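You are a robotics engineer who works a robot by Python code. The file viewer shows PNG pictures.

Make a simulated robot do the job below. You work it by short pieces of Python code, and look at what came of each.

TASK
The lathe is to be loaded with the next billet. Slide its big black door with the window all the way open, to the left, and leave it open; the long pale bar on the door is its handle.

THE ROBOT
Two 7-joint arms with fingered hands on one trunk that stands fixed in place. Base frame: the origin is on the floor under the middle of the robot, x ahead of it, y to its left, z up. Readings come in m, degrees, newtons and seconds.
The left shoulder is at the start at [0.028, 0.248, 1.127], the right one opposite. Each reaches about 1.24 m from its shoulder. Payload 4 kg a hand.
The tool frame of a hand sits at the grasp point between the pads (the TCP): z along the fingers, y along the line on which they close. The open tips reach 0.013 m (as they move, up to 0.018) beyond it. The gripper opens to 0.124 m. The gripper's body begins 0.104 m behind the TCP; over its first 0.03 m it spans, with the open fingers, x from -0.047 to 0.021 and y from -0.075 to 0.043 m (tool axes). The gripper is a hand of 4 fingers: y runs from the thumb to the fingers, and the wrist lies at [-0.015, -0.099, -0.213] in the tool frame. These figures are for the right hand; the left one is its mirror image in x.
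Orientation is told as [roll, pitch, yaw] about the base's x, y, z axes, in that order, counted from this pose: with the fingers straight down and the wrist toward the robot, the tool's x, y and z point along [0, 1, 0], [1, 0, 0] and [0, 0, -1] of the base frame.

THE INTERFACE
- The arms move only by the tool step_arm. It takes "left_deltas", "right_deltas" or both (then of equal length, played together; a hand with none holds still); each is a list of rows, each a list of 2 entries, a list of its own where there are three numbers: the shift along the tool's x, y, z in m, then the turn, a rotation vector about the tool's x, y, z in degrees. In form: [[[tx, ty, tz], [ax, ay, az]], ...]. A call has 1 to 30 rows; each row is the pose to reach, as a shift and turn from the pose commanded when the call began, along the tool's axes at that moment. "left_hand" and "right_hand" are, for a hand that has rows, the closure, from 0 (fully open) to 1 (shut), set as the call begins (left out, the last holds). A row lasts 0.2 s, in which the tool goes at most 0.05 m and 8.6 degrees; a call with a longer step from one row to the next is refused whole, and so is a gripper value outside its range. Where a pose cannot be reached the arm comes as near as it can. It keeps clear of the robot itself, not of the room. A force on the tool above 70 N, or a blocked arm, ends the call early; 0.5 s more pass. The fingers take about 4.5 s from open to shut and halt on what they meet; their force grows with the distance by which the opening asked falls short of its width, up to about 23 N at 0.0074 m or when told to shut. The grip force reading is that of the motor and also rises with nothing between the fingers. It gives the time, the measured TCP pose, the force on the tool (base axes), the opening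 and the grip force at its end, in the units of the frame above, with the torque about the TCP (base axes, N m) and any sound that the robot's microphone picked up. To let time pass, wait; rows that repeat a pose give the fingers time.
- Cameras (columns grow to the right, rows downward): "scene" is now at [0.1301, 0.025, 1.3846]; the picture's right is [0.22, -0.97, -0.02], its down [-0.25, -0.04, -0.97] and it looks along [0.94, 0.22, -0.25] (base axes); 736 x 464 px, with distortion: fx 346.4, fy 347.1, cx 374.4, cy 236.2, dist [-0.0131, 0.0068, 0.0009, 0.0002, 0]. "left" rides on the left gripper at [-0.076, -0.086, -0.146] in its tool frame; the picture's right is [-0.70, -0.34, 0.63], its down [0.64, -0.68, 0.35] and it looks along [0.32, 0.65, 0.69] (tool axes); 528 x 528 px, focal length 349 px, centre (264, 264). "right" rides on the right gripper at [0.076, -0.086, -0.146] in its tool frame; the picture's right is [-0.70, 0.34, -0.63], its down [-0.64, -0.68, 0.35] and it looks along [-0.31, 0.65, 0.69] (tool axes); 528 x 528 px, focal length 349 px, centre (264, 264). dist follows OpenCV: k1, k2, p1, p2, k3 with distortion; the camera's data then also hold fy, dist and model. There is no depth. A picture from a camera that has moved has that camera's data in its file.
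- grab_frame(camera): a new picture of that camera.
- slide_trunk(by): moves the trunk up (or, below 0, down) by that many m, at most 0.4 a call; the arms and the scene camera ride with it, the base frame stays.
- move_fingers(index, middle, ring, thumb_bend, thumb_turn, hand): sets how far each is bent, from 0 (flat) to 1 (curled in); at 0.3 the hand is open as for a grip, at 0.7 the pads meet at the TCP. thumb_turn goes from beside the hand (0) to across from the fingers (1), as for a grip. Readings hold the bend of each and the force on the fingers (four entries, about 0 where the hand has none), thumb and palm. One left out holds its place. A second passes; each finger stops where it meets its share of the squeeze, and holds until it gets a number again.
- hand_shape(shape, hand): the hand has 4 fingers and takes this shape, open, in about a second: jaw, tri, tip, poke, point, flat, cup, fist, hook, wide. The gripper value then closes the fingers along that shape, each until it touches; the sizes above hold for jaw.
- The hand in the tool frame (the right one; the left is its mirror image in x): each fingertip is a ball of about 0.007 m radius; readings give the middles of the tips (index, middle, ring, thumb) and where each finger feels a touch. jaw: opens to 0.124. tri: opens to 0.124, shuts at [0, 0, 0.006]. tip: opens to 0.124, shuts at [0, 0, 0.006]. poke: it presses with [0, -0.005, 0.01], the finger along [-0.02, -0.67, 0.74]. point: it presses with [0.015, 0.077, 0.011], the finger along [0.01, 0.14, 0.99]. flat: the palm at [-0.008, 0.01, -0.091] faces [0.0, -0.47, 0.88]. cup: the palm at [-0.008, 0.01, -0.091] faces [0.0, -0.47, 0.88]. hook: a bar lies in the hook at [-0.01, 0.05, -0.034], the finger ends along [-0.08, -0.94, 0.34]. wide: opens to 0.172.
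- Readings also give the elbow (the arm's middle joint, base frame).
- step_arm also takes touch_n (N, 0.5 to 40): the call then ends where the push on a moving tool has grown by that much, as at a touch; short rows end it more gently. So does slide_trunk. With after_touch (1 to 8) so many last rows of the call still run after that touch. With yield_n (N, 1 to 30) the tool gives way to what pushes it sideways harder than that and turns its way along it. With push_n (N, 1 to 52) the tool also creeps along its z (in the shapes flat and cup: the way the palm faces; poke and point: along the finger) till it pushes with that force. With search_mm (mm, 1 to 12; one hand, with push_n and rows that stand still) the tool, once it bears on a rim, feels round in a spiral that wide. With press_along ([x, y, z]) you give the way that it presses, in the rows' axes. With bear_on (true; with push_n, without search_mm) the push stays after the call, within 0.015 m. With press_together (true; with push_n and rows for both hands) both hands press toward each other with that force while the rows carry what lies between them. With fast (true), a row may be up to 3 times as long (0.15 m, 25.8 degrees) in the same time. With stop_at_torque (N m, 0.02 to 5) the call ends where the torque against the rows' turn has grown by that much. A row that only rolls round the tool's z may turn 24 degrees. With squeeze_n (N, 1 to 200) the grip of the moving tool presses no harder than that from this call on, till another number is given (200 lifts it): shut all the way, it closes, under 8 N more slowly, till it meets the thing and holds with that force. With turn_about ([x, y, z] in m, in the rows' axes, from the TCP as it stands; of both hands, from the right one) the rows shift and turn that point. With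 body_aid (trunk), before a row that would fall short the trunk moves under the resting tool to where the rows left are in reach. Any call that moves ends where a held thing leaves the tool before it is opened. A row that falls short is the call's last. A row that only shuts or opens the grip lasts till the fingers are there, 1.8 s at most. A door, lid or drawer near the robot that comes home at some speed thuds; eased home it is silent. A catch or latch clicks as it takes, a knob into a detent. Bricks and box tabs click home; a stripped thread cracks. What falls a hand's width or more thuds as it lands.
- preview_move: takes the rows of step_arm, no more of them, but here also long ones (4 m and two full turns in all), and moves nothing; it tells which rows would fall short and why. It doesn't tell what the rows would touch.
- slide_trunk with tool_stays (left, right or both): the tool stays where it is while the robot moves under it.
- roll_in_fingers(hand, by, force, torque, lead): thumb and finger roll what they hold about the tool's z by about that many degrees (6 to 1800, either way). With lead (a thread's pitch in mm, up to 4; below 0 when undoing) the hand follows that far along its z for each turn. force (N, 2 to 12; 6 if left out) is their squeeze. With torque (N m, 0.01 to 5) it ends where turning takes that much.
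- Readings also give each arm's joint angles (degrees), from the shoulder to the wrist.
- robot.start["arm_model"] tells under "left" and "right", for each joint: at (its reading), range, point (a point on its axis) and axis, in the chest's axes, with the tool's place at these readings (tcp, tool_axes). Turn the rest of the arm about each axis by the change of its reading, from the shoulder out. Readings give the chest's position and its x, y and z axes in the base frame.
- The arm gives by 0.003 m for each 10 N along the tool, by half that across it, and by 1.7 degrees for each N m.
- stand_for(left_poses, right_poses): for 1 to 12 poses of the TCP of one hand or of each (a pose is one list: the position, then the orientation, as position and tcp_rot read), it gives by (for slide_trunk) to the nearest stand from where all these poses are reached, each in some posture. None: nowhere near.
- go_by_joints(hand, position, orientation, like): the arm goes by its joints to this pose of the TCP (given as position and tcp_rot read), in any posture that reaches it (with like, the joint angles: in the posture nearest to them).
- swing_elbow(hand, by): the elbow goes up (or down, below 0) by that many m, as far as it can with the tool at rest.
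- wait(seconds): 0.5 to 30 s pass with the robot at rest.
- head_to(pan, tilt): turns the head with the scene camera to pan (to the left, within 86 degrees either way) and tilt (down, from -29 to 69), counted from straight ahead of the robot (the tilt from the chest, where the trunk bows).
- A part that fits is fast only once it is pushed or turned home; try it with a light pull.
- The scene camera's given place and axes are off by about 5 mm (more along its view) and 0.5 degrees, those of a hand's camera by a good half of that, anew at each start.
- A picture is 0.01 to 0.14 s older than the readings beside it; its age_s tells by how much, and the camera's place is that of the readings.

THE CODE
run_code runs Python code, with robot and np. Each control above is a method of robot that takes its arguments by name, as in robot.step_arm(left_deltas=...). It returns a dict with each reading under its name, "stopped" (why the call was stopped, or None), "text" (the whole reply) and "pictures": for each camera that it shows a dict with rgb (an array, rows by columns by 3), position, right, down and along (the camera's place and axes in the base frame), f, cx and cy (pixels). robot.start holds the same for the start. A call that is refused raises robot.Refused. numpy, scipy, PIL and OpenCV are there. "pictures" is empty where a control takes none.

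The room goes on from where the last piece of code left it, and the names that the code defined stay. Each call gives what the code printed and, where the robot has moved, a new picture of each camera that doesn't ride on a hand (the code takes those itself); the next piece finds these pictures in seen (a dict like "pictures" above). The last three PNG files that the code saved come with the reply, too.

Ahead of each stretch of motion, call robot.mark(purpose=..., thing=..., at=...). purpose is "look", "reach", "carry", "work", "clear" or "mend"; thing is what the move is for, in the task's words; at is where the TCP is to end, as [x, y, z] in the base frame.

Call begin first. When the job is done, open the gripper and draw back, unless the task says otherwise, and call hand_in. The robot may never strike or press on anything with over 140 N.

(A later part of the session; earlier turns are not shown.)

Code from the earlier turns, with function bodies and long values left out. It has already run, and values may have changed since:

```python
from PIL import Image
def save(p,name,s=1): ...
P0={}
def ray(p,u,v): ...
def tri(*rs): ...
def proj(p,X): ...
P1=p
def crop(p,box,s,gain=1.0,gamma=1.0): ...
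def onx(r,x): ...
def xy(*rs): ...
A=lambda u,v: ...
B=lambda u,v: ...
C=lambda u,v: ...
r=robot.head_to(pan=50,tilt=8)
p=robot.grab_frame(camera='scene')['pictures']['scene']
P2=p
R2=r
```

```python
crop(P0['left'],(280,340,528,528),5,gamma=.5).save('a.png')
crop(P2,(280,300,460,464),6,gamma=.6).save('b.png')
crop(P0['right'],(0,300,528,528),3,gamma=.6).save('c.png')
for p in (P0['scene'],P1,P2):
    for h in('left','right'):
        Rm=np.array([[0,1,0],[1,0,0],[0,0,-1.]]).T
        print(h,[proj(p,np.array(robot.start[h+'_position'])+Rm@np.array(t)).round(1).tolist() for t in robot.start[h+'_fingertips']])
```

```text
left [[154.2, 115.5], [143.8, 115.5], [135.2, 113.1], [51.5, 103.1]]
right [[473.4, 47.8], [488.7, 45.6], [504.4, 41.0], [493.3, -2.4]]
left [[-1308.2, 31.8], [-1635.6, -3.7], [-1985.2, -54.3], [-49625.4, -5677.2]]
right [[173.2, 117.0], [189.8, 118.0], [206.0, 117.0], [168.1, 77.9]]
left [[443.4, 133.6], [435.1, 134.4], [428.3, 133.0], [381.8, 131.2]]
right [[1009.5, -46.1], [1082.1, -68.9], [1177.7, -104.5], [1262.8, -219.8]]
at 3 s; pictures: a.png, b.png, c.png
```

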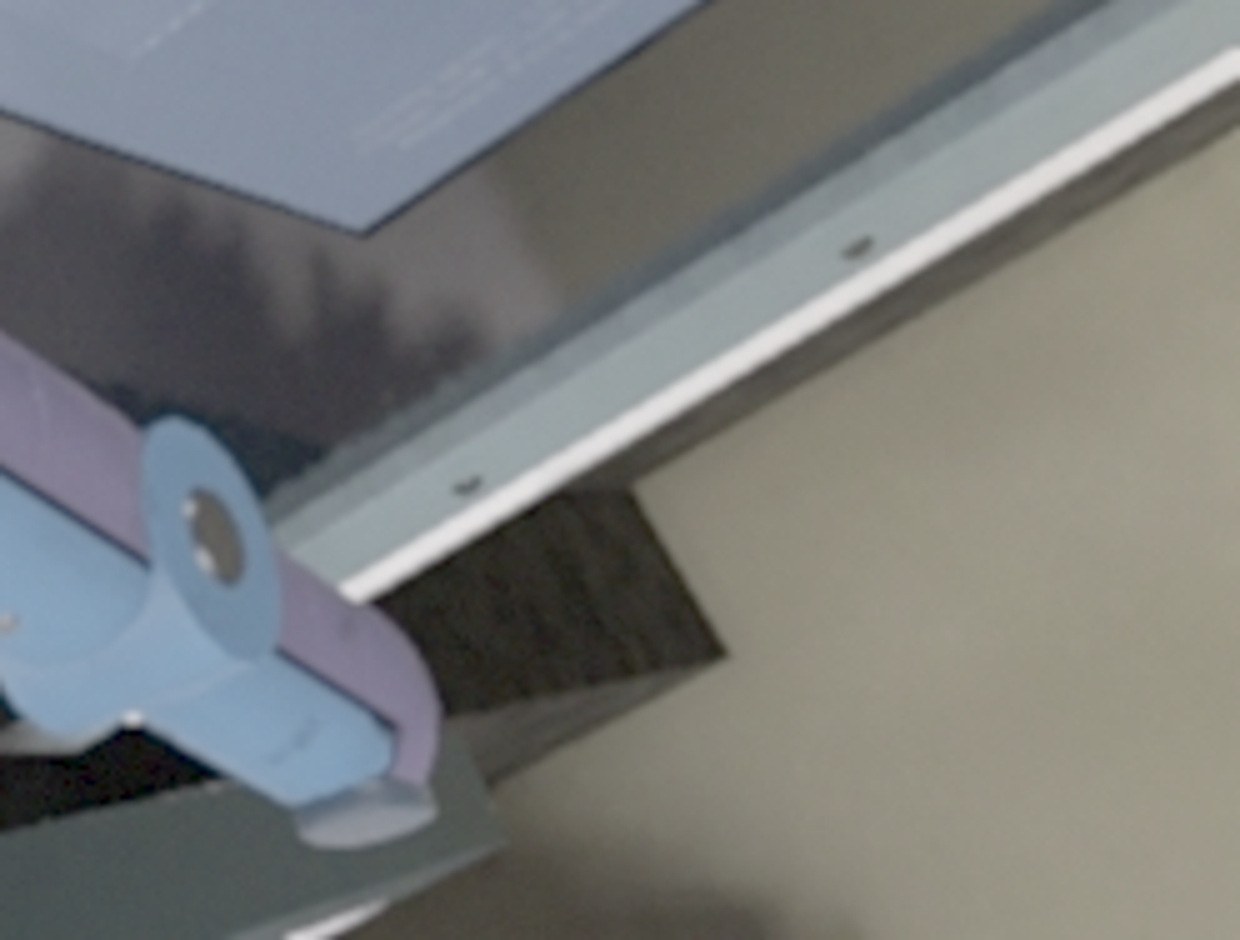

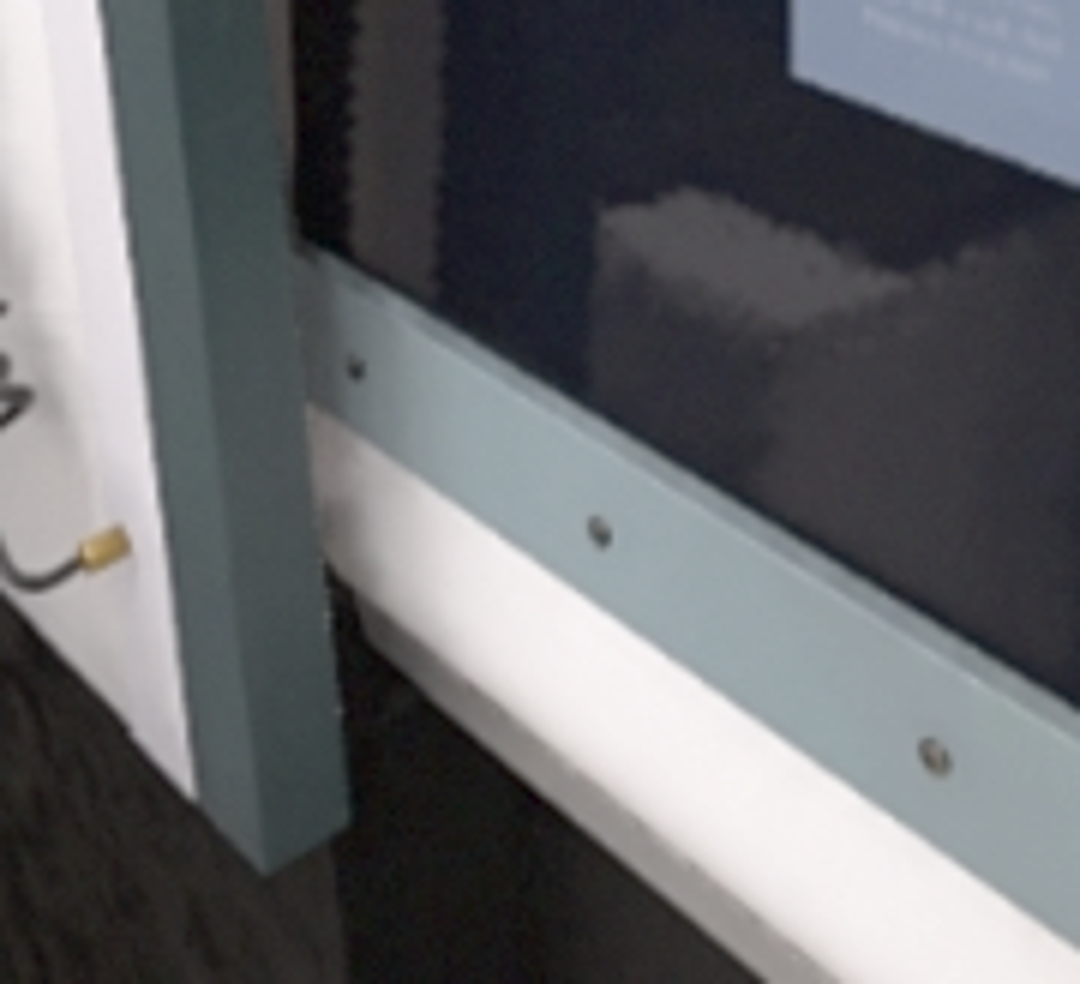

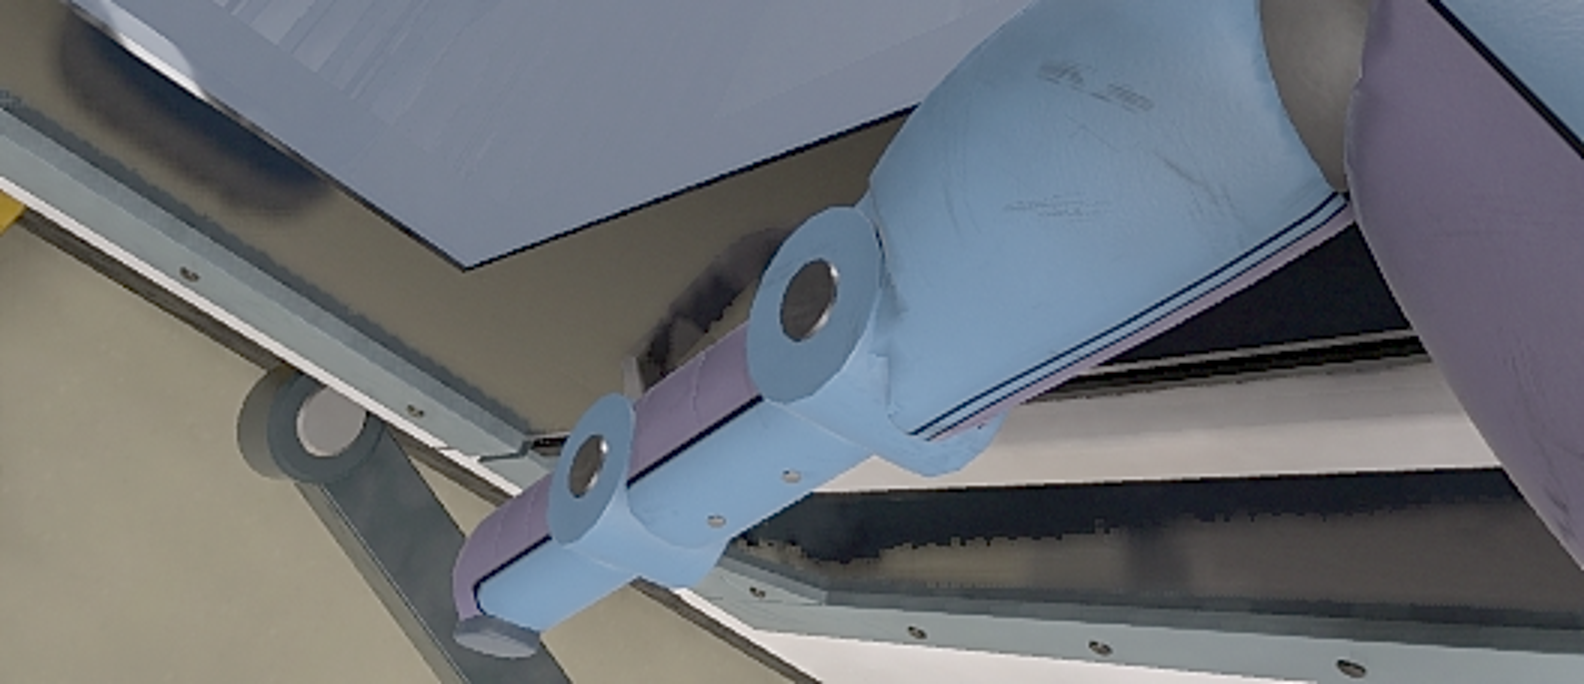

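```python
from scipy.optimize import least_squares
from scipy.spatial.transform import Rotation as Rot
def corr(p,e):
    q=dict(p);M=np.array([p['right'],p['down'],p['along']]).T
    q['position']=np.array(p['position'])+M@e[:3]
    M=M@Rot.from_rotvec(e[3:6]).as_matrix()
    q['right'],q['down'],q['along']=M.T
    return q
pics={'S0':(P0['scene'],0),'S1':(P1,0),'S2':(P2,0),'L':(P0['left'],1),'R':(P0['right'],2)}
def cc(x0,y0,s): return lambda u,v:(x0+u/s-.5,y0+v/s-.5)
a_=cc(616,310,10);b_=cc(320,350,10);c_=cc(180,360,4);l_=cc(280,340,5);s2_=cc(280,300,6);r_=cc(0,300,3);f2=cc(0,0,2)
free={'s2':[('S0',f2(219,855)),('S2',s2_(598,532)),('L',l_(468,487))],
's3':[('S0',f2(370,885)),('S2',s2_(935,756)),('L',l_(858,247))],
's1':[('S0',f2(83,828)),('S2',s2_(355,368))],
'teal':[('S2',s2_(265,877)),('L',l_(508,845))]}
for k,v in free.items(): print(k,tri(*[ray(pics[n][0],*uv) for n,uv in v]))
for uv in [(1013,826),(1016,669),(1019,511),(1022,352)]:
    for uv2 in [(917,632),(1100,648),(1351,668)]:
        print(uv,uv2,tri(ray(P1,*f2(*uv)),ray(P0['right'],*r_(*uv2))))
crop(P0['scene'],(20,60,180,130),8).save('a.png')
crop(P1,(150,50,230,135),8).save('b.png')
```

```text
s2 (array([0.6015, 0.7224, 0.8153]), [0.00425924374318675, 0.004037630659691403, 0.0005300088861425428])
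s3 (array([0.6027, 0.5335, 0.8144]), [0.004596102986226631, 0.005268697142308773, 0.0009302298086162332])
s1 (array([0.5375, 0.7997, 0.8903]), [0.0007386843685400034, 0.0007386843685396751])
teal (array([0.5033, 0.8772, 0.5992]), [0.0020054632486204193, 0.0020054632486205936])
(1013, 826) (917, 632) (array([ 0.6062, -0.5691,  0.9999]), [0.0013402772089598756, 0.0013402772089597219])
(1013, 826) (1100, 648) (array([ 0.6518, -0.6589,  1.0094]), [0.060172492746608415, 0.0601724927466084])
(1013, 826) (1351, 668) (array([ 0.5989, -0.5652,  1.1643]), [0.1389225178342086, 0.13892251783420834])
(1016, 669) (917, 632) (array([ 0.5495, -0.4454,  1.1773]), [0.043543955326790465, 0.043543955326790625])
(1016, 669) (1100, 648) (array([ 0.6159, -0.5663,  1.1586]), [0.0021638220468519656, 0.0021638220468520354])
(1016, 669) (1351, 668) (array([ 0.6715, -0.6664,  1.1864]), [0.06516661985756149, 0.0651666198575617])
(1019, 511) (917, 632) (array([ 0.4974, -0.3404,  1.3102]), [0.07209816208375516, 0.07209816208375523])
(1019, 511) (1100, 648) (array([ 0.551 , -0.4345,  1.306 ]), [0.046268497655593314, 0.04626849765559356])
(1019, 511) (1351, 668) (array([ 0.6271, -0.5657,  1.3151]), [0.0027759014537751736, 0.002775901453775369])
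(1022, 352) (917, 632) (array([ 0.4575, -0.2633,  1.4003]), [0.09137924343623817, 0.09137924343623831])
(1022, 352) (1100, 648) (array([ 0.4956, -0.3287,  1.4084]), [0.07497007820924544, 0.07497007820924535])
(1022, 352) (1351, 668) (array([ 0.5545, -0.4279,  1.4274]), [0.048565951701494844, 0.04856595170149492])
at 3 s; pictures: a.png, b.png
```

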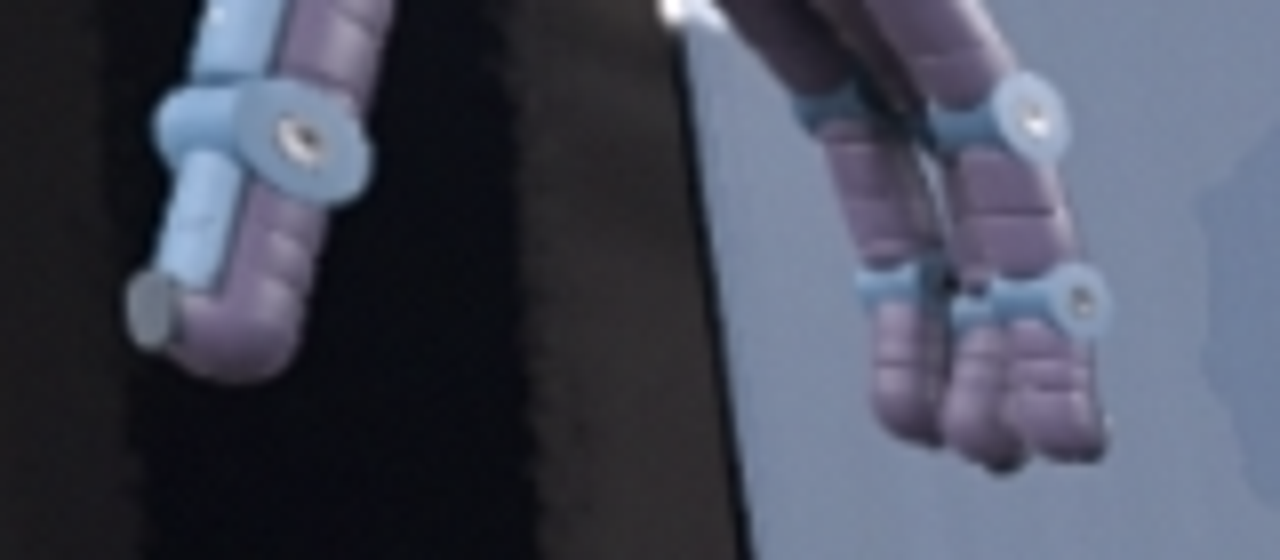

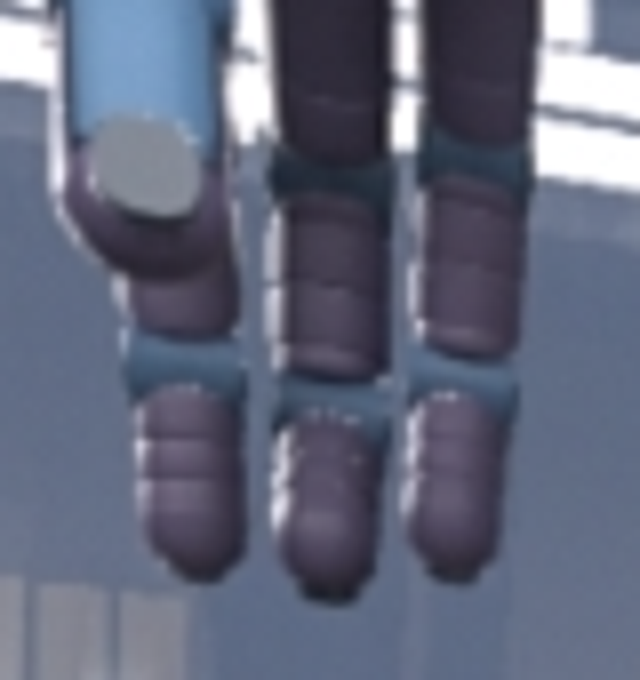

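```python
free.update({'r1':[('S1',f2(1013,826)),('R',r_(917,632))],'r2':[('S1',f2(1016,669)),('R',r_(1100,648))],'r3':[('S1',f2(1019,511)),('R',r_(1351,668))],
'wBL':[('S0',f2(281,651)),('S2',s2_(790,77)),('L',l_(365,235))],
'wBR':[('S0',f2(1102,744)),('S1',f2(550,877)),('R',r_(466,268))],
'hFR':[('S0',a_(745,355)),('S1',b_(517,308))],'hFL':[('S0',a_(490,338)),('S1',b_(352,332))],'foot':[('S0',a_(370,595)),('S1',b_(355,570))]})
Rm=np.array([[0,1,0],[1,0,0],[0,0,-1.]]).T
tips={h:[np.array(robot.start[h+'_position'])+Rm@np.array(t) for t in robot.start[h+'_fingertips']] for h in('left','right')}
t0=cc(20,60,8);t1=cc(150,50,8)
known=[('S0',t0(1060,420),tips['left'][0]),('S0',t0(985,425),tips['left'][1]),('S0',t0(910,400),tips['left'][2]),('S0',t0(250,330),tips['left'][3]),
('S1',t1(192,530),tips['right'][0]),('S1',t1(328,545),tips['right'][1]),('S1',t1(455,530),tips['right'][2]),
('S0',f2(964,88),tips['right'][0]),('S0',f2(995,87),tips['right'][1]),('S0',f2(1027,76),tips['right'][2]),('S2',f2(771,258),tips['left'][3]),('S2',f2(894,262),tips['left'][0])]
lines=[('wBR','S1',f2(554,2)),('wBR','S0',f2(1175,2)),('wBR','R',r_(915,105)),('wBL','S0',f2(214,130)),('wBL','S2',f2(824,2)),('wBL','L',l_(2,108)),
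('hFR','S1',f2(749,20)),('hFR','R',c_(370,415)),('hFR','R',c_(1280,382)),('hFL','R',c_(620,350)),('hFL','R',c_(1230,315)),('hFL','S1',f2(718,20))]
names=list(free)
x0=np.r_[np.zeros(18),np.concatenate([tri(*[ray(pics[n][0],*uv) for n,uv in free[k]])[0] for k in names]),0.07]
def res(x,pr=False):
    cp={n:corr(p,x[6*i:6*i+6]) for n,(p,i) in pics.items()}
    X={k:x[18+3*i:21+3*i] for i,k in enumerate(names)};up=np.array([np.sin(x[-1]),0,np.cos(x[-1])])
    R=[]
    for k in names:
        for n,uv in free[k]:
            e=proj(cp[n],X[k])-uv;R+=list(e/.5)
            if pr:print(k,n,e.round(1),X[k])
    for n,uv,P in known:
        e=proj(cp[n],P)-uv;R+=list(e/2)
        if pr:print('tip',n,e.round(1))
    for k,n,uv in lines:
        o,d=ray(cp[n],*uv);nn=np.cross(X[k]-o,up);nn/=np.linalg.norm(nn);e=nn@d*348;R.append(e/.7)
        if pr:print('line',k,n,round(e,1))
    R+=list(x[:6]/np.array([.004,.004,.008,.009,.009,.009]))+list(x[6:18]/np.tile([.0025,.0025,.004,.005,.005,.005],2))
    return np.array(R)
s=least_squares(res,x0,loss='soft_l1',x_scale=.01);res(s.x,True);print(s.x[:18].reshape(3,6),np.degrees(s.x[-1]))
```

```text
s2 S0 [-0.1 -0. ] [0.5984 0.7203 0.8244]
s2 S2 [0.2 0.1] [0.5984 0.7203 0.8244]
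s2 L [-0.   0.1] [0.5984 0.7203 0.8244]
s3 S0 [ 0.2 -0.1] [0.599  0.5339 0.8241]
s3 S2 [-0.3  0.1] [0.599  0.5339 0.8241]
s3 L [0.  0.1] [0.599  0.5339 0.8241]
s1 S0 [0. 0.] [0.5999 0.91   0.823 ]
s1 S2 [ 0.  -0.1] [0.5999 0.91   0.823 ]
teal S2 [-0.1 -0. ] [0.4992 0.8731 0.6133]
teal L [ 0. -0.] [0.4992 0.8731 0.6133]
r1 S1 [ 0.2 -0.1] [ 0.6014 -0.5513  1.0144]
r1 R [-0.2 -0.1] [ 0.6014 -0.5513  1.0144]
r2 S1 [ 0. -0.] [ 0.6117 -0.5501  1.1676]
r2 R [-0. -0.] [ 0.6117 -0.5501  1.1676]
r3 S1 [-0.1  0.1] [ 0.6233 -0.5508  1.3193]
r3 R [0.1 0. ] [ 0.6233 -0.5508  1.3193]
wBL S0 [-0.   0.1] [0.6287 0.6198 1.0549]
wBL S2 [ 0.  -0.1] [0.6287 0.6198 1.0549]
wBL L [ 0.  -0.2] [0.6287 0.6198 1.0549]
wBR S0 [0.1 0.1] [ 0.6231 -0.1156  1.06  ]
wBR S1 [-0.2 -0. ] [ 0.6231 -0.1156  1.06  ]
wBR R [ 0.1 -0.1] [ 0.6231 -0.1156  1.06  ]
hFR S0 [-0.1  0.2] [ 0.5616 -0.2388  1.1559]
hFR S1 [-0.1 -0.3] [ 0.5616 -0.2388  1.1559]
hFL S0 [ 0.  -0.4] [ 0.5634 -0.2147  1.1548]
hFL S1 [0.2 0.4] [ 0.5634 -0.2147  1.1548]
foot S0 [0.  0.1] [ 0.6175 -0.2389  1.0852]
foot S1 [-0.1 -0.1] [ 0.6175 -0.2389  1.0852]
tip S0 [1.6 1.9]
tip S0 [0.5 1.3]
tip S0 [1.1 2. ]
tip S0 [-2.6 -0.1]
tip S1 [-0.6 -1. ]
tip S1 [-0.6 -1.7]
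tip S1 [ 0.2 -0.8]
tip S0 [-0.9  0.3]
tip S0 [-0.7 -1.5]
tip S0 [-0.5 -0.7]
tip S2 [0.7 1.3]
tip S2 [1.2 1.9]
line wBR S1 -0.1
line wBR S0 0.3
line wBR R -0.3
line wBL S0 0.4
line wBL S2 -0.5
line wBL L 0.3
line hFR S1 -0.6
line hFR R -0.3
line hFR R 0.1
line hFL R -0.8
line hFL R 0.6
line hFL S1 0.2
[[-0.0056 -0.0005  0.0103  0.0007 -0.0002  0.0004]
 [-0.0003  0.0009 -0.0007 -0.0011 -0.     -0.    ]
 [ 0.0006  0.0008  0.0005 -0.0005 -0.001   0.0016]] 4.206931806236443
at 3 s; pictures: none, as the robot has not moved
```

```python
E=s.x[:18].reshape(3,6).copy();tilt=s.x[-1]
CP={n:corr(p,E[i]) for n,(p,i) in pics.items()}
UP=np.array([np.sin(tilt),0,np.cos(tilt)]);N=np.array([np.cos(tilt),0,-np.sin(tilt)])
D0=np.array([0.626,0.25,1.057])
def onplane(r,P,n):
    o,d=r;return o+d*((P-o)@n)/(d@n)
def refl(r):
    X=onplane(r,D0,N);d=r[1];return X,d-2*(d@N)*N
print('cart',tri(refl(ray(CP['S2'],*s2_(600,213))),ray(CP['S2'],*f2(470,783))),tri(refl(ray(CP['S2'],*s2_(790,328))),ray(CP['S2'],*f2(525,845))))
print('BL',[onplane(ray(CP[n],*uv),np.array([0,-.2135,0]),np.array([0,1,0.])) for n,uv in [('S0',a_(422,250)),('S1',b_(310,280)),('R',c_(650,298)),('R',c_(1190,240))]])
print('teal',[onplane(ray(CP['S2'],*f2(*uv)),np.array([0,.873,0]),np.array([0,1,0.])) for uv in [(650,890),(676,875),(560,100),(595,85)]])
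def R_of(rpy): return Rot.from_euler('xyz',rpy,degrees=True).as_matrix()@Rm
def rpy_of(R): return Rot.from_matrix(R@Rm.T).as_euler('xyz',degrees=True)
def rows(p0,R0,poses):
    return [[(R0.T@(np.array(p)-p0)).tolist(),Rot.from_matrix(R0.T@R).as_rotvec(degrees=True).tolist()] for p,R in poses]
Y=np.array([0,1.,0])
RF=np.array([UP,-Y,N]).T; RB=np.array([-UP,Y,N]).T
print(np.linalg.det(RF),np.linalg.det(RB))
def bar(z): return np.array([0.5625+0.009+np.tan(tilt)*(z-1.155),-0.227,z])
pl=np.array(R2['left_position']);Rl=R_of(R2['left_tcp_rot'])
for nm,R,off in [('Fhook',RF,np.array([0.01,0.05,-0.034])),('Fjaw',RF,np.zeros(3)),('Bjaw',RB,np.zeros(3))]:
  for z in (1.25,1.35):
    g=bar(z)-R@off
    poses=[(np.array([0.45,0.2,z]),R),(g-0.1*N,R),(g,R)]+[(g+Y*d,R) for d in np.arange(.15,1.06,.15)]
    print(nm,z,robot.preview_move(left_deltas=rows(pl,Rl,poses))['text'])
```

```text
cart (array([0.3302, 1.0506, 0.789 ]), [0.0012465832355382362, 0.0012465832355380447]) (array([0.3391, 0.8734, 0.7839]), [0.0010218443882674926, 0.0010218443882676674])
BL [array([ 0.5763, -0.2135,  1.1581]), array([ 0.5775, -0.2135,  1.1564]), array([ 0.5936, -0.2135,  1.3836]), array([ 0.6043, -0.2135,  1.5186])]
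teal [array([0.5024, 0.873 , 0.6152]), array([0.5474, 0.873 , 0.6122]), array([0.5015, 0.873 , 1.6653]), array([0.5488, 0.873 , 1.6884])]
1.0 1.0
Fhook 1.25 left hand would fall short: row 1, 2, 3, 4 (row 1: joint 4 at its end (1 is at the shoulder); short by 0.127 m and 42.0 degrees; another posture of the arm reaches the last pose; with body_aid the robot looks for a place from which the rows are in reach)
left fingertips at the last pose, as now bent (base frame): [[0.615, 0.803, 1.233], [0.616, 0.803, 1.25], [0.612, 0.802, 1.267], [0.611, 0.941, 1.242]]
Fhook 1.35 left hand would fall short: row 1, 2, 3, 4 (row 1: joint 4 at its end (1 is at the shoulder); short by 0.062 m and 23.0 degrees; another posture of the arm reaches the last pose; with body_aid the robot looks for a place from which the rows are in reach)
left fingertips at the last pose, as now bent (base frame): [[0.622, 0.803, 1.333], [0.623, 0.803, 1.35], [0.62, 0.802, 1.367], [0.619, 0.941, 1.342]]
Fjaw 1.25 left hand would fall short: row 1, 2, 3, 4, 5, 6, 7 (row 1: joint 4 at its end (1 is at the shoulder); short by 0.127 m and 42.0 degrees; another posture of the arm reaches the last pose; with body_aid the robot looks for a place from which the rows are in reach)
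left fingertips at the last pose, as now bent (base frame): [[0.582, 0.753, 1.245], [0.583, 0.753, 1.262], [0.579, 0.752, 1.28], [0.578, 0.891, 1.254]]
Fjaw 1.35 left hand would fall short: row 1, 2, 3, 4 (row 1: joint 4 at its end (1 is at the shoulder); short by 0.062 m and 23.0 degrees; another posture of the arm reaches the last pose; with body_aid the robot looks for a place from which the rows are in reach)
left fingertips at the last pose, as now bent (base frame): [[0.589, 0.753, 1.346], [0.59, 0.753, 1.362], [0.586, 0.752, 1.38], [0.585, 0.891, 1.354]]
Bjaw 1.25 left hand would fall short: row 1, 2, 3, 4, 5, 6, 7, 8, 9, 10 (row 1: joint 4 at its end (1 is at the shoulder); short by 0.151 m and 49.0 degrees; another posture of the arm reaches the last pose; with body_aid the robot looks for a place from which the rows are in reach)
left fingertips at the last pose, as now bent (base frame): [[0.583, 0.891, 1.262], [0.582, 0.891, 1.245], [0.575, 0.892, 1.228], [0.578, 0.753, 1.254]]
Bjaw 1.35 left hand would fall short: row 1, 2, 3, 4, 5, 6, 7 (row 1: joint 4 at its end (1 is at the shoulder); short by 0.097 m and 36.0 degrees; another posture of the arm reaches the last pose; with body_aid the robot looks for a place from which the rows are in reach)
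left fingertips at the last pose, as now bent (base frame): [[0.59, 0.891, 1.362], [0.589, 0.891, 1.345], [0.583, 0.892, 1.328], [0.586, 0.753, 1.354]]
at 3 s; pictures: scene
```

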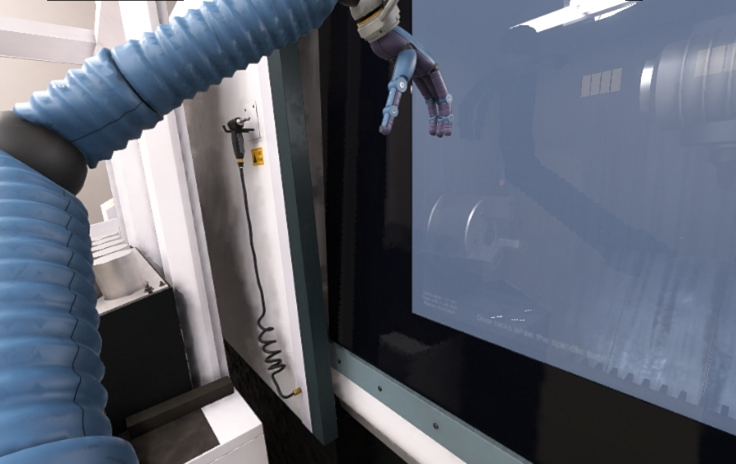

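```python
AM=robot.start['arm_model']
def fk(h,q,rd=None):
    rd=rd or R2;m=AM[h];C=np.array(rd['chest axes']).T;c=np.array(rd['chest position'])
    R=np.eye(3);t=np.zeros(3);pts=[]
    for i in range(7):
        p=np.array(m['point'][i]);a=np.array(m['axis'][i]);a=a/np.linalg.norm(a)
        pts.append(c+C@(R@p+t))
        Ri=Rot.from_rotvec(a*np.radians(q[i]-m['at'][i])).as_matrix()
        t=R@(p-Ri@p)+t;R=R@Ri
    return c+C@(R@np.array(m['tcp'])+t),C@R@np.array(m['tool_axes']).T,np.array(pts)
def ik(h,p,R,q0,w=1e-4,rd=None):
    rg=np.array(AM[h]['range']);q0=np.clip(q0,rg[:,0]+1.1,rg[:,1]-1.1)
    def f(q):
        P,Q,_=fk(h,q,rd);return np.r_[P-p,.3*Rot.from_matrix(R.T@Q).as_rotvec(),w*(q-q0)]
    s=least_squares(f,q0,bounds=(rg[:,0]+1,rg[:,1]-1));return s.x,np.linalg.norm(s.fun[:6])
from scipy.spatial.transform import Slerp
def lerp(p0,R0,p1,R1,n):
    S=Slerp([0,1],Rot.from_matrix([R0,R1]));return [(p0+(p1-p0)*t,S(t).as_matrix()) for t in np.linspace(0,1,n+1)[1:]]
def sim(h,poses,q,every=1,rd=None):
    for i,(p,R) in enumerate(poses):
        q,e=ik(h,p,R,np.array(q,float),rd=rd);pts=fk(h,q,rd)[2]
        if i%every==every-1:print(p.round(2),q.round(0),round(e,3),'el',pts[3].round(2),'wr',pts[5].round(2))
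    return q
ql=R2['left_joint angles'];print(fk('left',ql))
off=np.array([0.01,0.05,-0.034])
for z in (1.42,1.5):
    g=bar(z)-RF@off
    poses=lerp(pl,Rl,g-0.08*N,RF,12)+[(g,RF)]*2+[(g+Y*d,RF) for d in np.arange(.05,1.11,.05)]
    print(z);sim('left',poses,ql,2)
    print(robot.preview_move(left_deltas=rows(pl,Rl,poses[1::2]))['text'])
```

```text
(array([0.5322, 0.4908, 1.449 ]), array([[-0.0003,  1.0001,  0.0001],
       [ 1.    ,  0.0003, -0.0002],
       [-0.0002,  0.    , -1.0001]]), array([[0.027 , 0.163 , 1.1273],
       [0.0271, 0.2483, 1.1272],
       [0.0245, 0.3795, 1.2117],
       [0.048 , 0.674 , 1.4275],
       [0.1731, 0.64  , 1.5175],
       [0.4332, 0.5058, 1.6622],
       [0.4663, 0.5058, 1.6182]]))
1.42
[0.54 0.38 1.44] [  6. 126.  40. 109. 109. -71.  25.] 0.0 el [0.05 0.66 1.45] wr [0.4  0.38 1.63]
[0.54 0.27 1.43] [  5. 132.  45. 118. 101. -60.  26.] 0.0 el [0.06 0.62 1.49] wr [0.37 0.27 1.6 ]
[0.54 0.16 1.43] [  2. 140.  50. 124.  89. -51.  30.] 0.0 el [0.07 0.56 1.54] wr [0.34 0.17 1.55]
[0.54 0.05 1.42] [ -5. 146.  60. 126.  73. -49.  34.] 0.0 el [0.13 0.51 1.57] wr [0.33 0.08 1.51]
[ 0.54 -0.07  1.42] [-36. 146.  90. 128.  55. -63.  18.] 0.024 el [0.32 0.51 1.47] wr [0.33 0.03 1.47]
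[ 0.54 -0.18  1.41] [-41. 146.  90. 128.  45. -47.   5.] 0.087 el [0.35 0.51 1.44] wr [0.35 0.03 1.44]
[ 0.62 -0.18  1.41] [-48. 146.  90. 123.  41. -43.   0.] 0.089 el [0.39 0.51 1.4 ] wr [0.42 0.03 1.43]
[ 0.62 -0.08  1.41] [-46. 146.  90. 123.  43. -52.  -1.] 0.006 el [0.38 0.51 1.41] wr [0.41 0.03 1.44]
[0.62 0.02 1.41] [-45. 135.  89. 127.  48. -47.  -7.] 0.0 el [0.33 0.59 1.38] wr [0.41 0.12 1.44]
[0.62 0.12 1.41] [-43. 123.  87. 129.  56. -40. -17.] 0.0 el [0.26 0.67 1.33] wr [0.41 0.22 1.44]
[0.62 0.22 1.41] [-41. 111.  84. 129.  69. -34. -35.] 0.0 el [0.19 0.72 1.28] wr [0.41 0.32 1.44]
[0.62 0.32 1.41] [-41. 102.  85. 125.  88. -32. -58.] 0.0 el [0.13 0.75 1.22] wr [0.41 0.42 1.44]
[0.62 0.42 1.41] [-42.  95.  86. 120. 107. -34. -81.] 0.0 el [0.09 0.76 1.18] wr [0.41 0.52 1.44]
[0.62 0.52 1.41] [ -42.   90.   86.  112.  122.  -40. -100.] 0.0 el [0.06 0.77 1.15] wr [0.41 0.62 1.44]
[0.62 0.62 1.41] [ -42.   88.   86.  102.  132.  -47. -113.] 0.0 el [0.04 0.77 1.14] wr [0.41 0.72 1.44]
[0.62 0.72 1.41] [ -42.   88.   86.   90.  138.  -56. -124.] 0.0 el [0.04 0.77 1.14] wr [0.41 0.82 1.44]
[0.62 0.82 1.41] [ -42.   90.   86.   75.  143.  -65. -133.] 0.0 el [0.06 0.77 1.15] wr [0.41 0.92 1.44]
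[0.62 0.92 1.41] [ -42.   96.   86.   56.  147.  -77. -142.] 0.0 el [0.1  0.76 1.19] wr [0.41 1.02 1.44]
left hand would fall short: row 5, 6, 7, 8 (row 5: joint 2 at its end (1 is at the shoulder); short by 0.04 m and 7.0 degrees; another posture of the arm reaches the last pose; with body_aid the robot looks for a place from which the rows are in reach)
left fingertips at the last pose, as now bent (base frame): [[0.627, 0.853, 1.403], [0.628, 0.853, 1.42], [0.624, 0.852, 1.437], [0.624, 0.991, 1.412]]
1.5
[0.54 0.38 1.45] [  6. 127.  40. 107. 110. -72.  24.] 0.0 el [0.05 0.65 1.46] wr [0.4  0.38 1.64]
[0.54 0.27 1.46] [  5. 133.  46. 115. 103. -61.  24.] 0.0 el [0.06 0.61 1.5 ] wr [0.37 0.27 1.62]
[0.54 0.16 1.47] [  3. 140.  51. 119.  94. -52.  25.] 0.0 el [0.07 0.56 1.54] wr [0.35 0.17 1.59]
[0.55 0.05 1.48] [ -5. 146.  62. 120.  79. -49.  26.] 0.0 el [0.12 0.51 1.57] wr [0.33 0.08 1.57]
[ 0.55 -0.07  1.48] [-31. 146.  90. 121.  62. -59.  12.] 0.027 el [0.29 0.51 1.49] wr [0.33 0.03 1.54]
[ 0.55 -0.18  1.49] [-35. 146.  90. 122.  54. -43.  -0.] 0.09 el [0.32 0.51 1.47] wr [0.35 0.03 1.51]
[ 0.63 -0.18  1.49] [-42. 146.  90. 117.  50. -39.  -5.] 0.096 el [0.36 0.51 1.44] wr [0.42 0.04 1.5 ]
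[ 0.63 -0.08  1.49] [-40. 146.  90. 116.  54. -47.  -8.] 0.013 el [0.35 0.51 1.44] wr [0.42 0.04 1.52]
[0.63 0.02 1.49] [-39. 137.  89. 120.  59. -44. -14.] 0.0 el [0.31 0.58 1.42] wr [0.42 0.12 1.52]
[0.63 0.12 1.49] [-38. 126.  88. 121.  68. -40. -26.] 0.0 el [0.26 0.65 1.37] wr [0.42 0.22 1.52]
[0.63 0.22 1.49] [-38. 116.  87. 121.  81. -37. -43.] 0.0 el [0.2  0.7  1.31] wr [0.42 0.32 1.52]
[0.63 0.32 1.49] [-39. 107.  89. 118.  96. -37. -62.] 0.0 el [0.16 0.73 1.26] wr [0.42 0.42 1.52]
[0.63 0.42 1.49] [-41. 101.  91. 113. 110. -40. -80.] 0.0 el [0.12 0.75 1.22] wr [0.42 0.52 1.52]
[0.63 0.52 1.49] [-42.  96.  92. 105. 121. -45. -96.] 0.0 el [0.09 0.76 1.19] wr [0.42 0.62 1.52]
[0.63 0.62 1.49] [ -43.   94.   93.   95.  130.  -52. -109.] 0.0 el [0.08 0.76 1.18] wr [0.42 0.72 1.52]
[0.63 0.72 1.49] [ -43.   94.   93.   83.  136.  -61. -119.] 0.0 el [0.08 0.76 1.18] wr [0.42 0.82 1.52]
[0.63 0.82 1.49] [ -43.   97.   94.   68.  139.  -70. -129.] 0.0 el [0.1  0.76 1.2 ] wr [0.42 0.92 1.52]
[0.63 0.92 1.49] [ -43.  104.   94.   45.  141.  -82. -138.] 0.0 el [0.14 0.74 1.24] wr [0.42 1.02 1.52]
left hand would fall short: row 5, 6, 7, 8, 9 (row 5: joint 2 at its end (1 is at the shoulder); short by 0.045 m and 8.0 degrees; another posture of the arm reaches the last pose; with body_aid the robot looks for a place from which the rows are in reach)
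left fingertips at the last pose, as now bent (base frame): [[0.633, 0.853, 1.483], [0.634, 0.853, 1.5], [0.63, 0.852, 1.517], [0.629, 0.991, 1.492]]
at 3 s; pictures: scene
```

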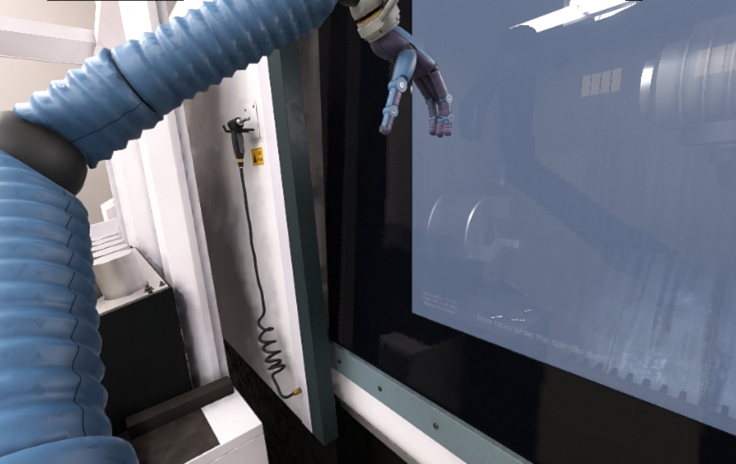

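```python
def Ryaw(a): return Rot.from_rotvec(UP*np.radians(a)).as_matrix()@RF
rng=np.random.default_rng(0);rg=np.array(AM['left']['range'])
for z,a in [(1.3,0),(1.3,-15),(1.38,0)]:
    R=Ryaw(a);g=bar(z)-R@off-0.05*Y
    S=[]
    for k in range(60):
        q,e=ik('left',g,R,rng.uniform(rg[:,0],rg[:,1]),w=1e-6)
        if e<1e-3:S.append(np.r_[q,fk('left',q)[2][3]])
    S=np.array(sorted(S,key=lambda v:(v[5]>0,v[0])))
    print(z,a,g)
    last=None
    for v in S:
        if last is None or np.abs(v-last)[:7].max()>8: print('  ',v[:7].round(0),v[7:].round(2));last=v
```

```text
1.3 0 [ 0.6153 -0.227   1.2875]
   [ 61. -18. -38. 120.   2. -88. -66.] [0.45 0.06 0.88]
   [ 94.   9. -65. 120.  20. -78. -20.] [0.55 0.29 1.13]
   [102.  12. -73. 120.  23. -75. -11.] [0.54 0.32 1.2 ]
   [116.  14. -84. 120.  26. -69.   2.] [0.51 0.34 1.31]
   [128.  14. -95. 120.  27. -63.  15.] [0.46 0.34 1.4 ]
   [ 147.   10. -112.  120.   26.  -54.   36.] [0.36 0.3  1.53]
   [ 169.   -4. -131.  120.   17.  -43.   71.] [0.19 0.19 1.62]
   [  86.    4.  -58.  120. -163.   82.  150.] [0.54 0.26 1.06]
   [  94.    9.  -66.  120. -160.   78.  160.] [0.55 0.29 1.14]
   [ 105.   12.  -75.  120. -156.   74.  171.] [0.53 0.33 1.22]
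   [ 122.   15.  -90.  120. -153.   66. -171.] [0.48 0.35 1.36]
   [ 144.   11. -110.  120. -153.   55. -147.] [0.37 0.31 1.51]
1.3 -15 [ 0.6271 -0.2375  1.2867]
   [ 58. -19. -31. 119.  19. -81. -75.] [0.43 0.06 0.86]
   [ 63. -12. -36. 119.  22. -78. -67.] [0.47 0.12 0.88]
   [ 70.  -3. -42. 119.  25. -73. -55.] [0.51 0.2  0.93]
   [ 78.   5. -50. 119.  28. -68. -44.] [0.53 0.26 1.  ]
   [ 91.  13. -63. 119.  29. -60. -28.] [0.54 0.34 1.11]
   [ 98.  17. -70. 119.  29. -56. -19.] [0.53 0.36 1.17]
   [106.  19. -77. 119.  28. -52. -10.] [0.52 0.38 1.23]
   [125.  20. -96. 119.  21. -44.  14.] [0.46 0.39 1.37]
   [ 139.   17. -109.  119.   13.  -40.   34.] [0.4  0.37 1.47]
   [ 147.   14. -117.  119.    6.  -38.   49.] [0.36 0.34 1.52]
   [ 169.   -4. -138.  119.  -16.  -41.   97.] [0.2  0.19 1.62]
   [  57.  -20.  -30.  119. -162.   82.  102.] [0.42 0.05 0.85]
   [  63.  -11.  -36.  119. -158.   78.  114.] [0.47 0.13 0.89]
   [  75.    2.  -47.  119. -153.   70.  132.] [0.52 0.24 0.97]
   [  84.    9.  -56.  119. -151.   64.  143.] [0.54 0.3  1.04]
   [  91.   13.  -63.  119. -151.   60.  152.] [0.54 0.34 1.11]
   [ 122.   20.  -92.  119. -157.   45. -171.] [0.48 0.39 1.35]
1.38 0 [ 0.6212 -0.227   1.3675]
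   [ 70. -21. -33. 115.   5. -91. -66.] [0.47 0.04 0.95]
   [ 77. -13. -39. 115.  12. -90. -55.] [0.51 0.11 0.99]
   [ 84.  -4. -46. 115.  18. -87. -43.] [0.54 0.18 1.05]
   [ 95.   5. -56. 115.  25. -81. -29.] [0.55 0.26 1.15]
   [102.   9. -63. 115.  29. -77. -21.] [0.54 0.3  1.21]
   [125.  15. -84. 115.  35. -64.   1.] [0.47 0.35 1.38]
   [133.  15. -92. 115.  36. -59.   9.] [0.43 0.35 1.44]
   [ 160.    8. -118.  115.   32.  -42.   41.] [0.26 0.29 1.59]
   [ 167.    4. -125.  115.   28.  -38.   53.] [0.21 0.25 1.62]
   [  83.   -6.  -45.  115. -163.   87.  135.] [0.54 0.17 1.04]
   [  90.    1.  -51.  115. -158.   84.  145.] [0.55 0.23 1.1 ]
   [ 133.   15.  -92.  115. -144.   59. -171.] [0.43 0.35 1.44]
   [ 160.    8. -118.  115. -148.   42. -139.] [0.27 0.29 1.59]
at 3 s; pictures: none, as the robot has not moved
```

```python
qr=R2['right_joint angles'];pr=np.array(R2['right_position']);Rr=R_of(R2['right_tcp_rot'])
for tgt in ([0.43,0,1.58],[0.42,-0.05,1.62]):
    sim('right',lerp(pr,Rr,np.array(tgt),Rr,6),qr,3)
    print(robot.preview_move(right_deltas=rows(pr,Rr,[(np.array(tgt),Rr)]))['text'])
box=np.array([[x,y,z] for x in(-.065,.047) for y in(-.047,.087) for z in(-.145,-.002)]+[[-.076,-.086,-.146]])
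def gap(P): return (D0-P)@N
def jpath(q0,q1,n=12):
    p0=fk('left',q0)[0];p1=fk('left',q1)[0];u=(p1-p0)/np.linalg.norm(p1-p0)
    for t in np.linspace(0,1,n+1):
        q=np.array(q0)*(1-t)+np.array(q1)*t;p,R,pts=fk('left',q)
        print(round(t,2),p.round(2),'gap',gap(p+box@R.T).min().round(3),'dev',np.linalg.norm(np.cross(p-p0,u)).round(2),'el',pts[3].round(2),'wr',pts[5].round(2))
for z,a,like in [(1.33,0,[147,10,-112,120,26,-54,36]),(1.33,-10,[140,15,-105,120,20,-45,30])]:
    R=Ryaw(a);g=bar(z)-R@off-0.05*Y-0.09*N
    q1,e=ik('left',g,R,np.array(like,float));print(g,q1.round(0),e)
    jpath(ql,q1)
    g2=bar(z)-R@off
    sim('left',[(g2-0.05*Y,R)]*2+[(g2+Y*d,R) for d in np.arange(.05,1.11,.05)],q1,2)
```

```text
[ 0.48 -0.    1.54] [ 148.   24.  -80.   90.  105. -106.   69.] 0.0 el [ 0.31 -0.43  1.52] wr [ 0.38 -0.01  1.75]
[0.43 0.   1.58] [ 152.   24.  -78.   88.  109. -110.   70.] 0.0 el [ 0.29 -0.42  1.54] wr [ 0.33 -0.01  1.79]
every row is in reach
right fingertips at the last pose, as now bent (base frame): [[0.497, 0.006, 1.576], [0.497, -0.011, 1.576], [0.498, -0.028, 1.581], [0.359, -0.002, 1.58]]
[ 0.48 -0.03  1.56] [ 149.   26.  -79.   89.  106. -108.   67.] 0.0 el [ 0.31 -0.44  1.52] wr [ 0.38 -0.04  1.77]
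[ 0.42 -0.05  1.62] [ 154.   26.  -77.   85.  109. -113.   65.] 0.0 el [ 0.27 -0.45  1.54] wr [ 0.32 -0.06  1.83]
every row is in reach
right fingertips at the last pose, as now bent (base frame): [[0.487, -0.044, 1.616], [0.487, -0.061, 1.616], [0.488, -0.078, 1.621], [0.349, -0.052, 1.62]]
[ 0.5278 -0.227   1.3241] [ 154.   10. -107.  125.   36.  -57.   36.] 3.83674244056303e-05
0.0 [0.53 0.49 1.45] gap 0.036 dev 0.0 el [0.05 0.67 1.43] wr [0.43 0.51 1.66]
0.08 [0.51 0.59 1.41] gap 0.046 dev 0.06 el [0.01 0.72 1.35] wr [0.39 0.61 1.61]
0.17 [0.52 0.64 1.35] gap 0.036 dev 0.12 el [0.   0.75 1.26] wr [0.38 0.67 1.54]
0.25 [0.55 0.64 1.29] gap 0.003 dev 0.18 el [0.03 0.77 1.18] wr [0.41 0.69 1.47]
0.33 [0.61 0.6  1.26] gap -0.046 dev 0.22 el [0.09 0.77 1.12] wr [0.45 0.66 1.42]
0.42 [0.66 0.51 1.25] gap -0.106 dev 0.24 el [0.17 0.75 1.09] wr [0.5  0.59 1.4 ]
0.5 [0.7  0.4  1.27] gap -0.147 dev 0.23 el [0.26 0.72 1.1 ] wr [0.54 0.48 1.41]
0.58 [0.72 0.26 1.31] gap -0.154 dev 0.21 el [0.33 0.67 1.14] wr [0.54 0.35 1.44]
0.67 [0.7  0.12 1.35] gap -0.123 dev 0.17 el [0.39 0.61 1.21] wr [0.52 0.22 1.46]
0.75 [ 0.66 -0.01  1.38] gap -0.061 dev 0.13 el [0.42 0.54 1.3 ] wr [0.47 0.09 1.47]
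0.83 [ 0.6  -0.11  1.38] gap 0.014 dev 0.08 el [0.41 0.47 1.4 ] wr [ 0.4  -0.01  1.45]
0.92 [ 0.55 -0.19  1.36] gap 0.081 dev 0.04 el [0.37 0.39 1.49] wr [ 0.35 -0.09  1.41]
1.0 [ 0.53 -0.23  1.32] gap 0.12 dev 0.0 el [0.3  0.3  1.57] wr [ 0.32 -0.13  1.35]
[ 0.62 -0.23  1.32] [ 149.   11. -111.  118.   29.  -51.   34.] 0.0 el [0.34 0.31 1.54] wr [ 0.41 -0.13  1.35]
[ 0.62 -0.08  1.32] [ 151.   28. -116.  130.   25.  -47.   31.] 0.0 el [0.31 0.46 1.51] wr [0.41 0.02 1.35]
[0.62 0.02 1.32] [ 154.   41. -121.  134.   23.  -40.   26.] 0.0 el [0.26 0.56 1.47] wr [0.41 0.12 1.35]
[0.62 0.12 1.32] [ 159.   53. -129.  137.   24.  -31.   19.] 0.0 el [0.19 0.65 1.42] wr [0.41 0.22 1.35]
[0.62 0.22 1.32] [ 169.   65. -140.  136.   35.  -20.    1.] 0.0 el [0.12 0.71 1.35] wr [0.41 0.32 1.35]
[0.62 0.32 1.32] [ 169.   81. -137.  132.   76.  -21.  -49.] 0.0 el [0.08 0.76 1.23] wr [0.41 0.42 1.35]
[0.62 0.42 1.32] [ 169.   92. -133.  126.  103.  -29.  -82.] 0.0 el [0.05 0.77 1.13] wr [0.41 0.52 1.35]
[0.62 0.52 1.32] [ 169.   98. -129.  118.  117.  -38. -101.] 0.0 el [0.04 0.77 1.08] wr [0.41 0.62 1.35]
[0.62 0.62 1.32] [ 169.  101. -127.  108.  126.  -47. -115.] 0.0 el [0.03 0.76 1.05] wr [0.41 0.72 1.35]
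[0.62 0.72 1.32] [ 169.  101. -126.   96.  133.  -56. -125.] 0.0 el [0.03 0.76 1.06] wr [0.41 0.82 1.35]
[0.62 0.82 1.32] [ 169.   98. -127.   82.  140.  -64. -136.] 0.0 el [0.04 0.77 1.08] wr [0.41 0.92 1.35]
[0.62 0.92 1.32] [ 167.   91. -131.   63.  150.  -72. -147.] 0.0 el [0.06 0.77 1.14] wr [0.41 1.02 1.35]
[ 0.5359 -0.2337  1.3235] [ 146.   16. -103.  126.   28.  -50.   31.] 3.249723219575568e-05
0.0 [0.53 0.49 1.45] gap 0.036 dev 0.0 el [0.05 0.67 1.43] wr [0.43 0.51 1.66]
0.08 [0.52 0.59 1.41] gap 0.041 dev 0.06 el [0.01 0.72 1.35] wr [0.4  0.6  1.61]
0.17 [0.53 0.64 1.35] gap 0.03 dev 0.12 el [0.   0.75 1.27] wr [0.39 0.66 1.54]
0.25 [0.56 0.65 1.29] gap -0.002 dev 0.18 el [0.02 0.77 1.19] wr [0.41 0.68 1.47]
0.33 [0.61 0.62 1.25] gap -0.049 dev 0.23 el [0.08 0.77 1.13] wr [0.45 0.66 1.42]
0.42 [0.67 0.55 1.24] gap -0.108 dev 0.25 el [0.15 0.75 1.1 ] wr [0.49 0.6  1.39]
0.5 [0.71 0.44 1.25] gap -0.154 dev 0.26 el [0.23 0.73 1.09] wr [0.53 0.5  1.39]
0.58 [0.74 0.31 1.29] gap -0.171 dev 0.24 el [0.31 0.69 1.12] wr [0.55 0.39 1.41]
0.67 [0.73 0.17 1.33] gap -0.149 dev 0.2 el [0.37 0.63 1.17] wr [0.54 0.26 1.43]
0.75 [0.69 0.03 1.37] gap -0.092 dev 0.16 el [0.42 0.57 1.25] wr [0.5  0.14 1.44]
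0.83 [ 0.64 -0.08  1.38] gap -0.013 dev 0.11 el [0.43 0.5  1.34] wr [0.44 0.03 1.43]
0.92 [ 0.58 -0.18  1.36] gap 0.057 dev 0.05 el [0.41 0.43 1.43] wr [ 0.39 -0.05  1.4 ]
1.0 [ 0.54 -0.23  1.32] gap 0.103 dev 0.0 el [0.36 0.35 1.52] wr [ 0.34 -0.1   1.35]
[ 0.63 -0.23  1.32] [ 141.   16. -107.  118.   22.  -43.   28.] 0.0 el [0.39 0.36 1.48] wr [ 0.43 -0.1   1.35]
[ 0.63 -0.08  1.32] [ 143.   34. -111.  128.   20.  -36.   25.] 0.0 el [0.34 0.51 1.45] wr [0.43 0.05 1.35]
[0.63 0.02 1.32] [ 146.   46. -116.  132.   20.  -28.   21.] 0.0 el [0.28 0.6  1.42] wr [0.43 0.15 1.35]
[0.63 0.12 1.32] [ 154.   58. -125.  134.   23.  -18.   14.] 0.0 el [0.2  0.67 1.38] wr [0.43 0.25 1.35]
[0.63 0.22 1.32] [ 169.   66. -143.  132.   39.   -6.   -5.] 0.001 el [0.12 0.71 1.34] wr [0.43 0.35 1.35]
[0.63 0.32 1.32] [ 158.   82. -127.  128.  114.  -18.  -89.] 0.0 el [0.09 0.76 1.21] wr [0.43 0.45 1.35]
[0.63 0.42 1.32] [ 158.   90. -125.  122.  131.  -30. -110.] 0.0 el [0.06 0.77 1.14] wr [0.43 0.55 1.35]
[0.63 0.52 1.32] [ 160.   95. -124.  113.  139.  -41. -122.] 0.0 el [0.04 0.77 1.1 ] wr [0.43 0.65 1.35]
[0.63 0.62 1.32] [ 162.   97. -124.  103.  144.  -52. -130.] 0.0 el [0.03 0.77 1.08] wr [0.43 0.75 1.35]
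[0.63 0.72 1.32] [ 162.   97. -124.   90.  148.  -62. -137.] 0.0 el [0.03 0.77 1.09] wr [0.43 0.85 1.35]
[0.63 0.82 1.32] [ 162.   93. -126.   74.  154.  -72. -146.] 0.0 el [0.05 0.77 1.12] wr [0.43 0.95 1.35]
[0.63 0.92 1.32] [ 150.   85. -121.   54.  163.  -84. -155.] 0.0 el [0.09 0.76 1.18] wr [0.43 1.05 1.35]
at 3 s; pictures: scene
```

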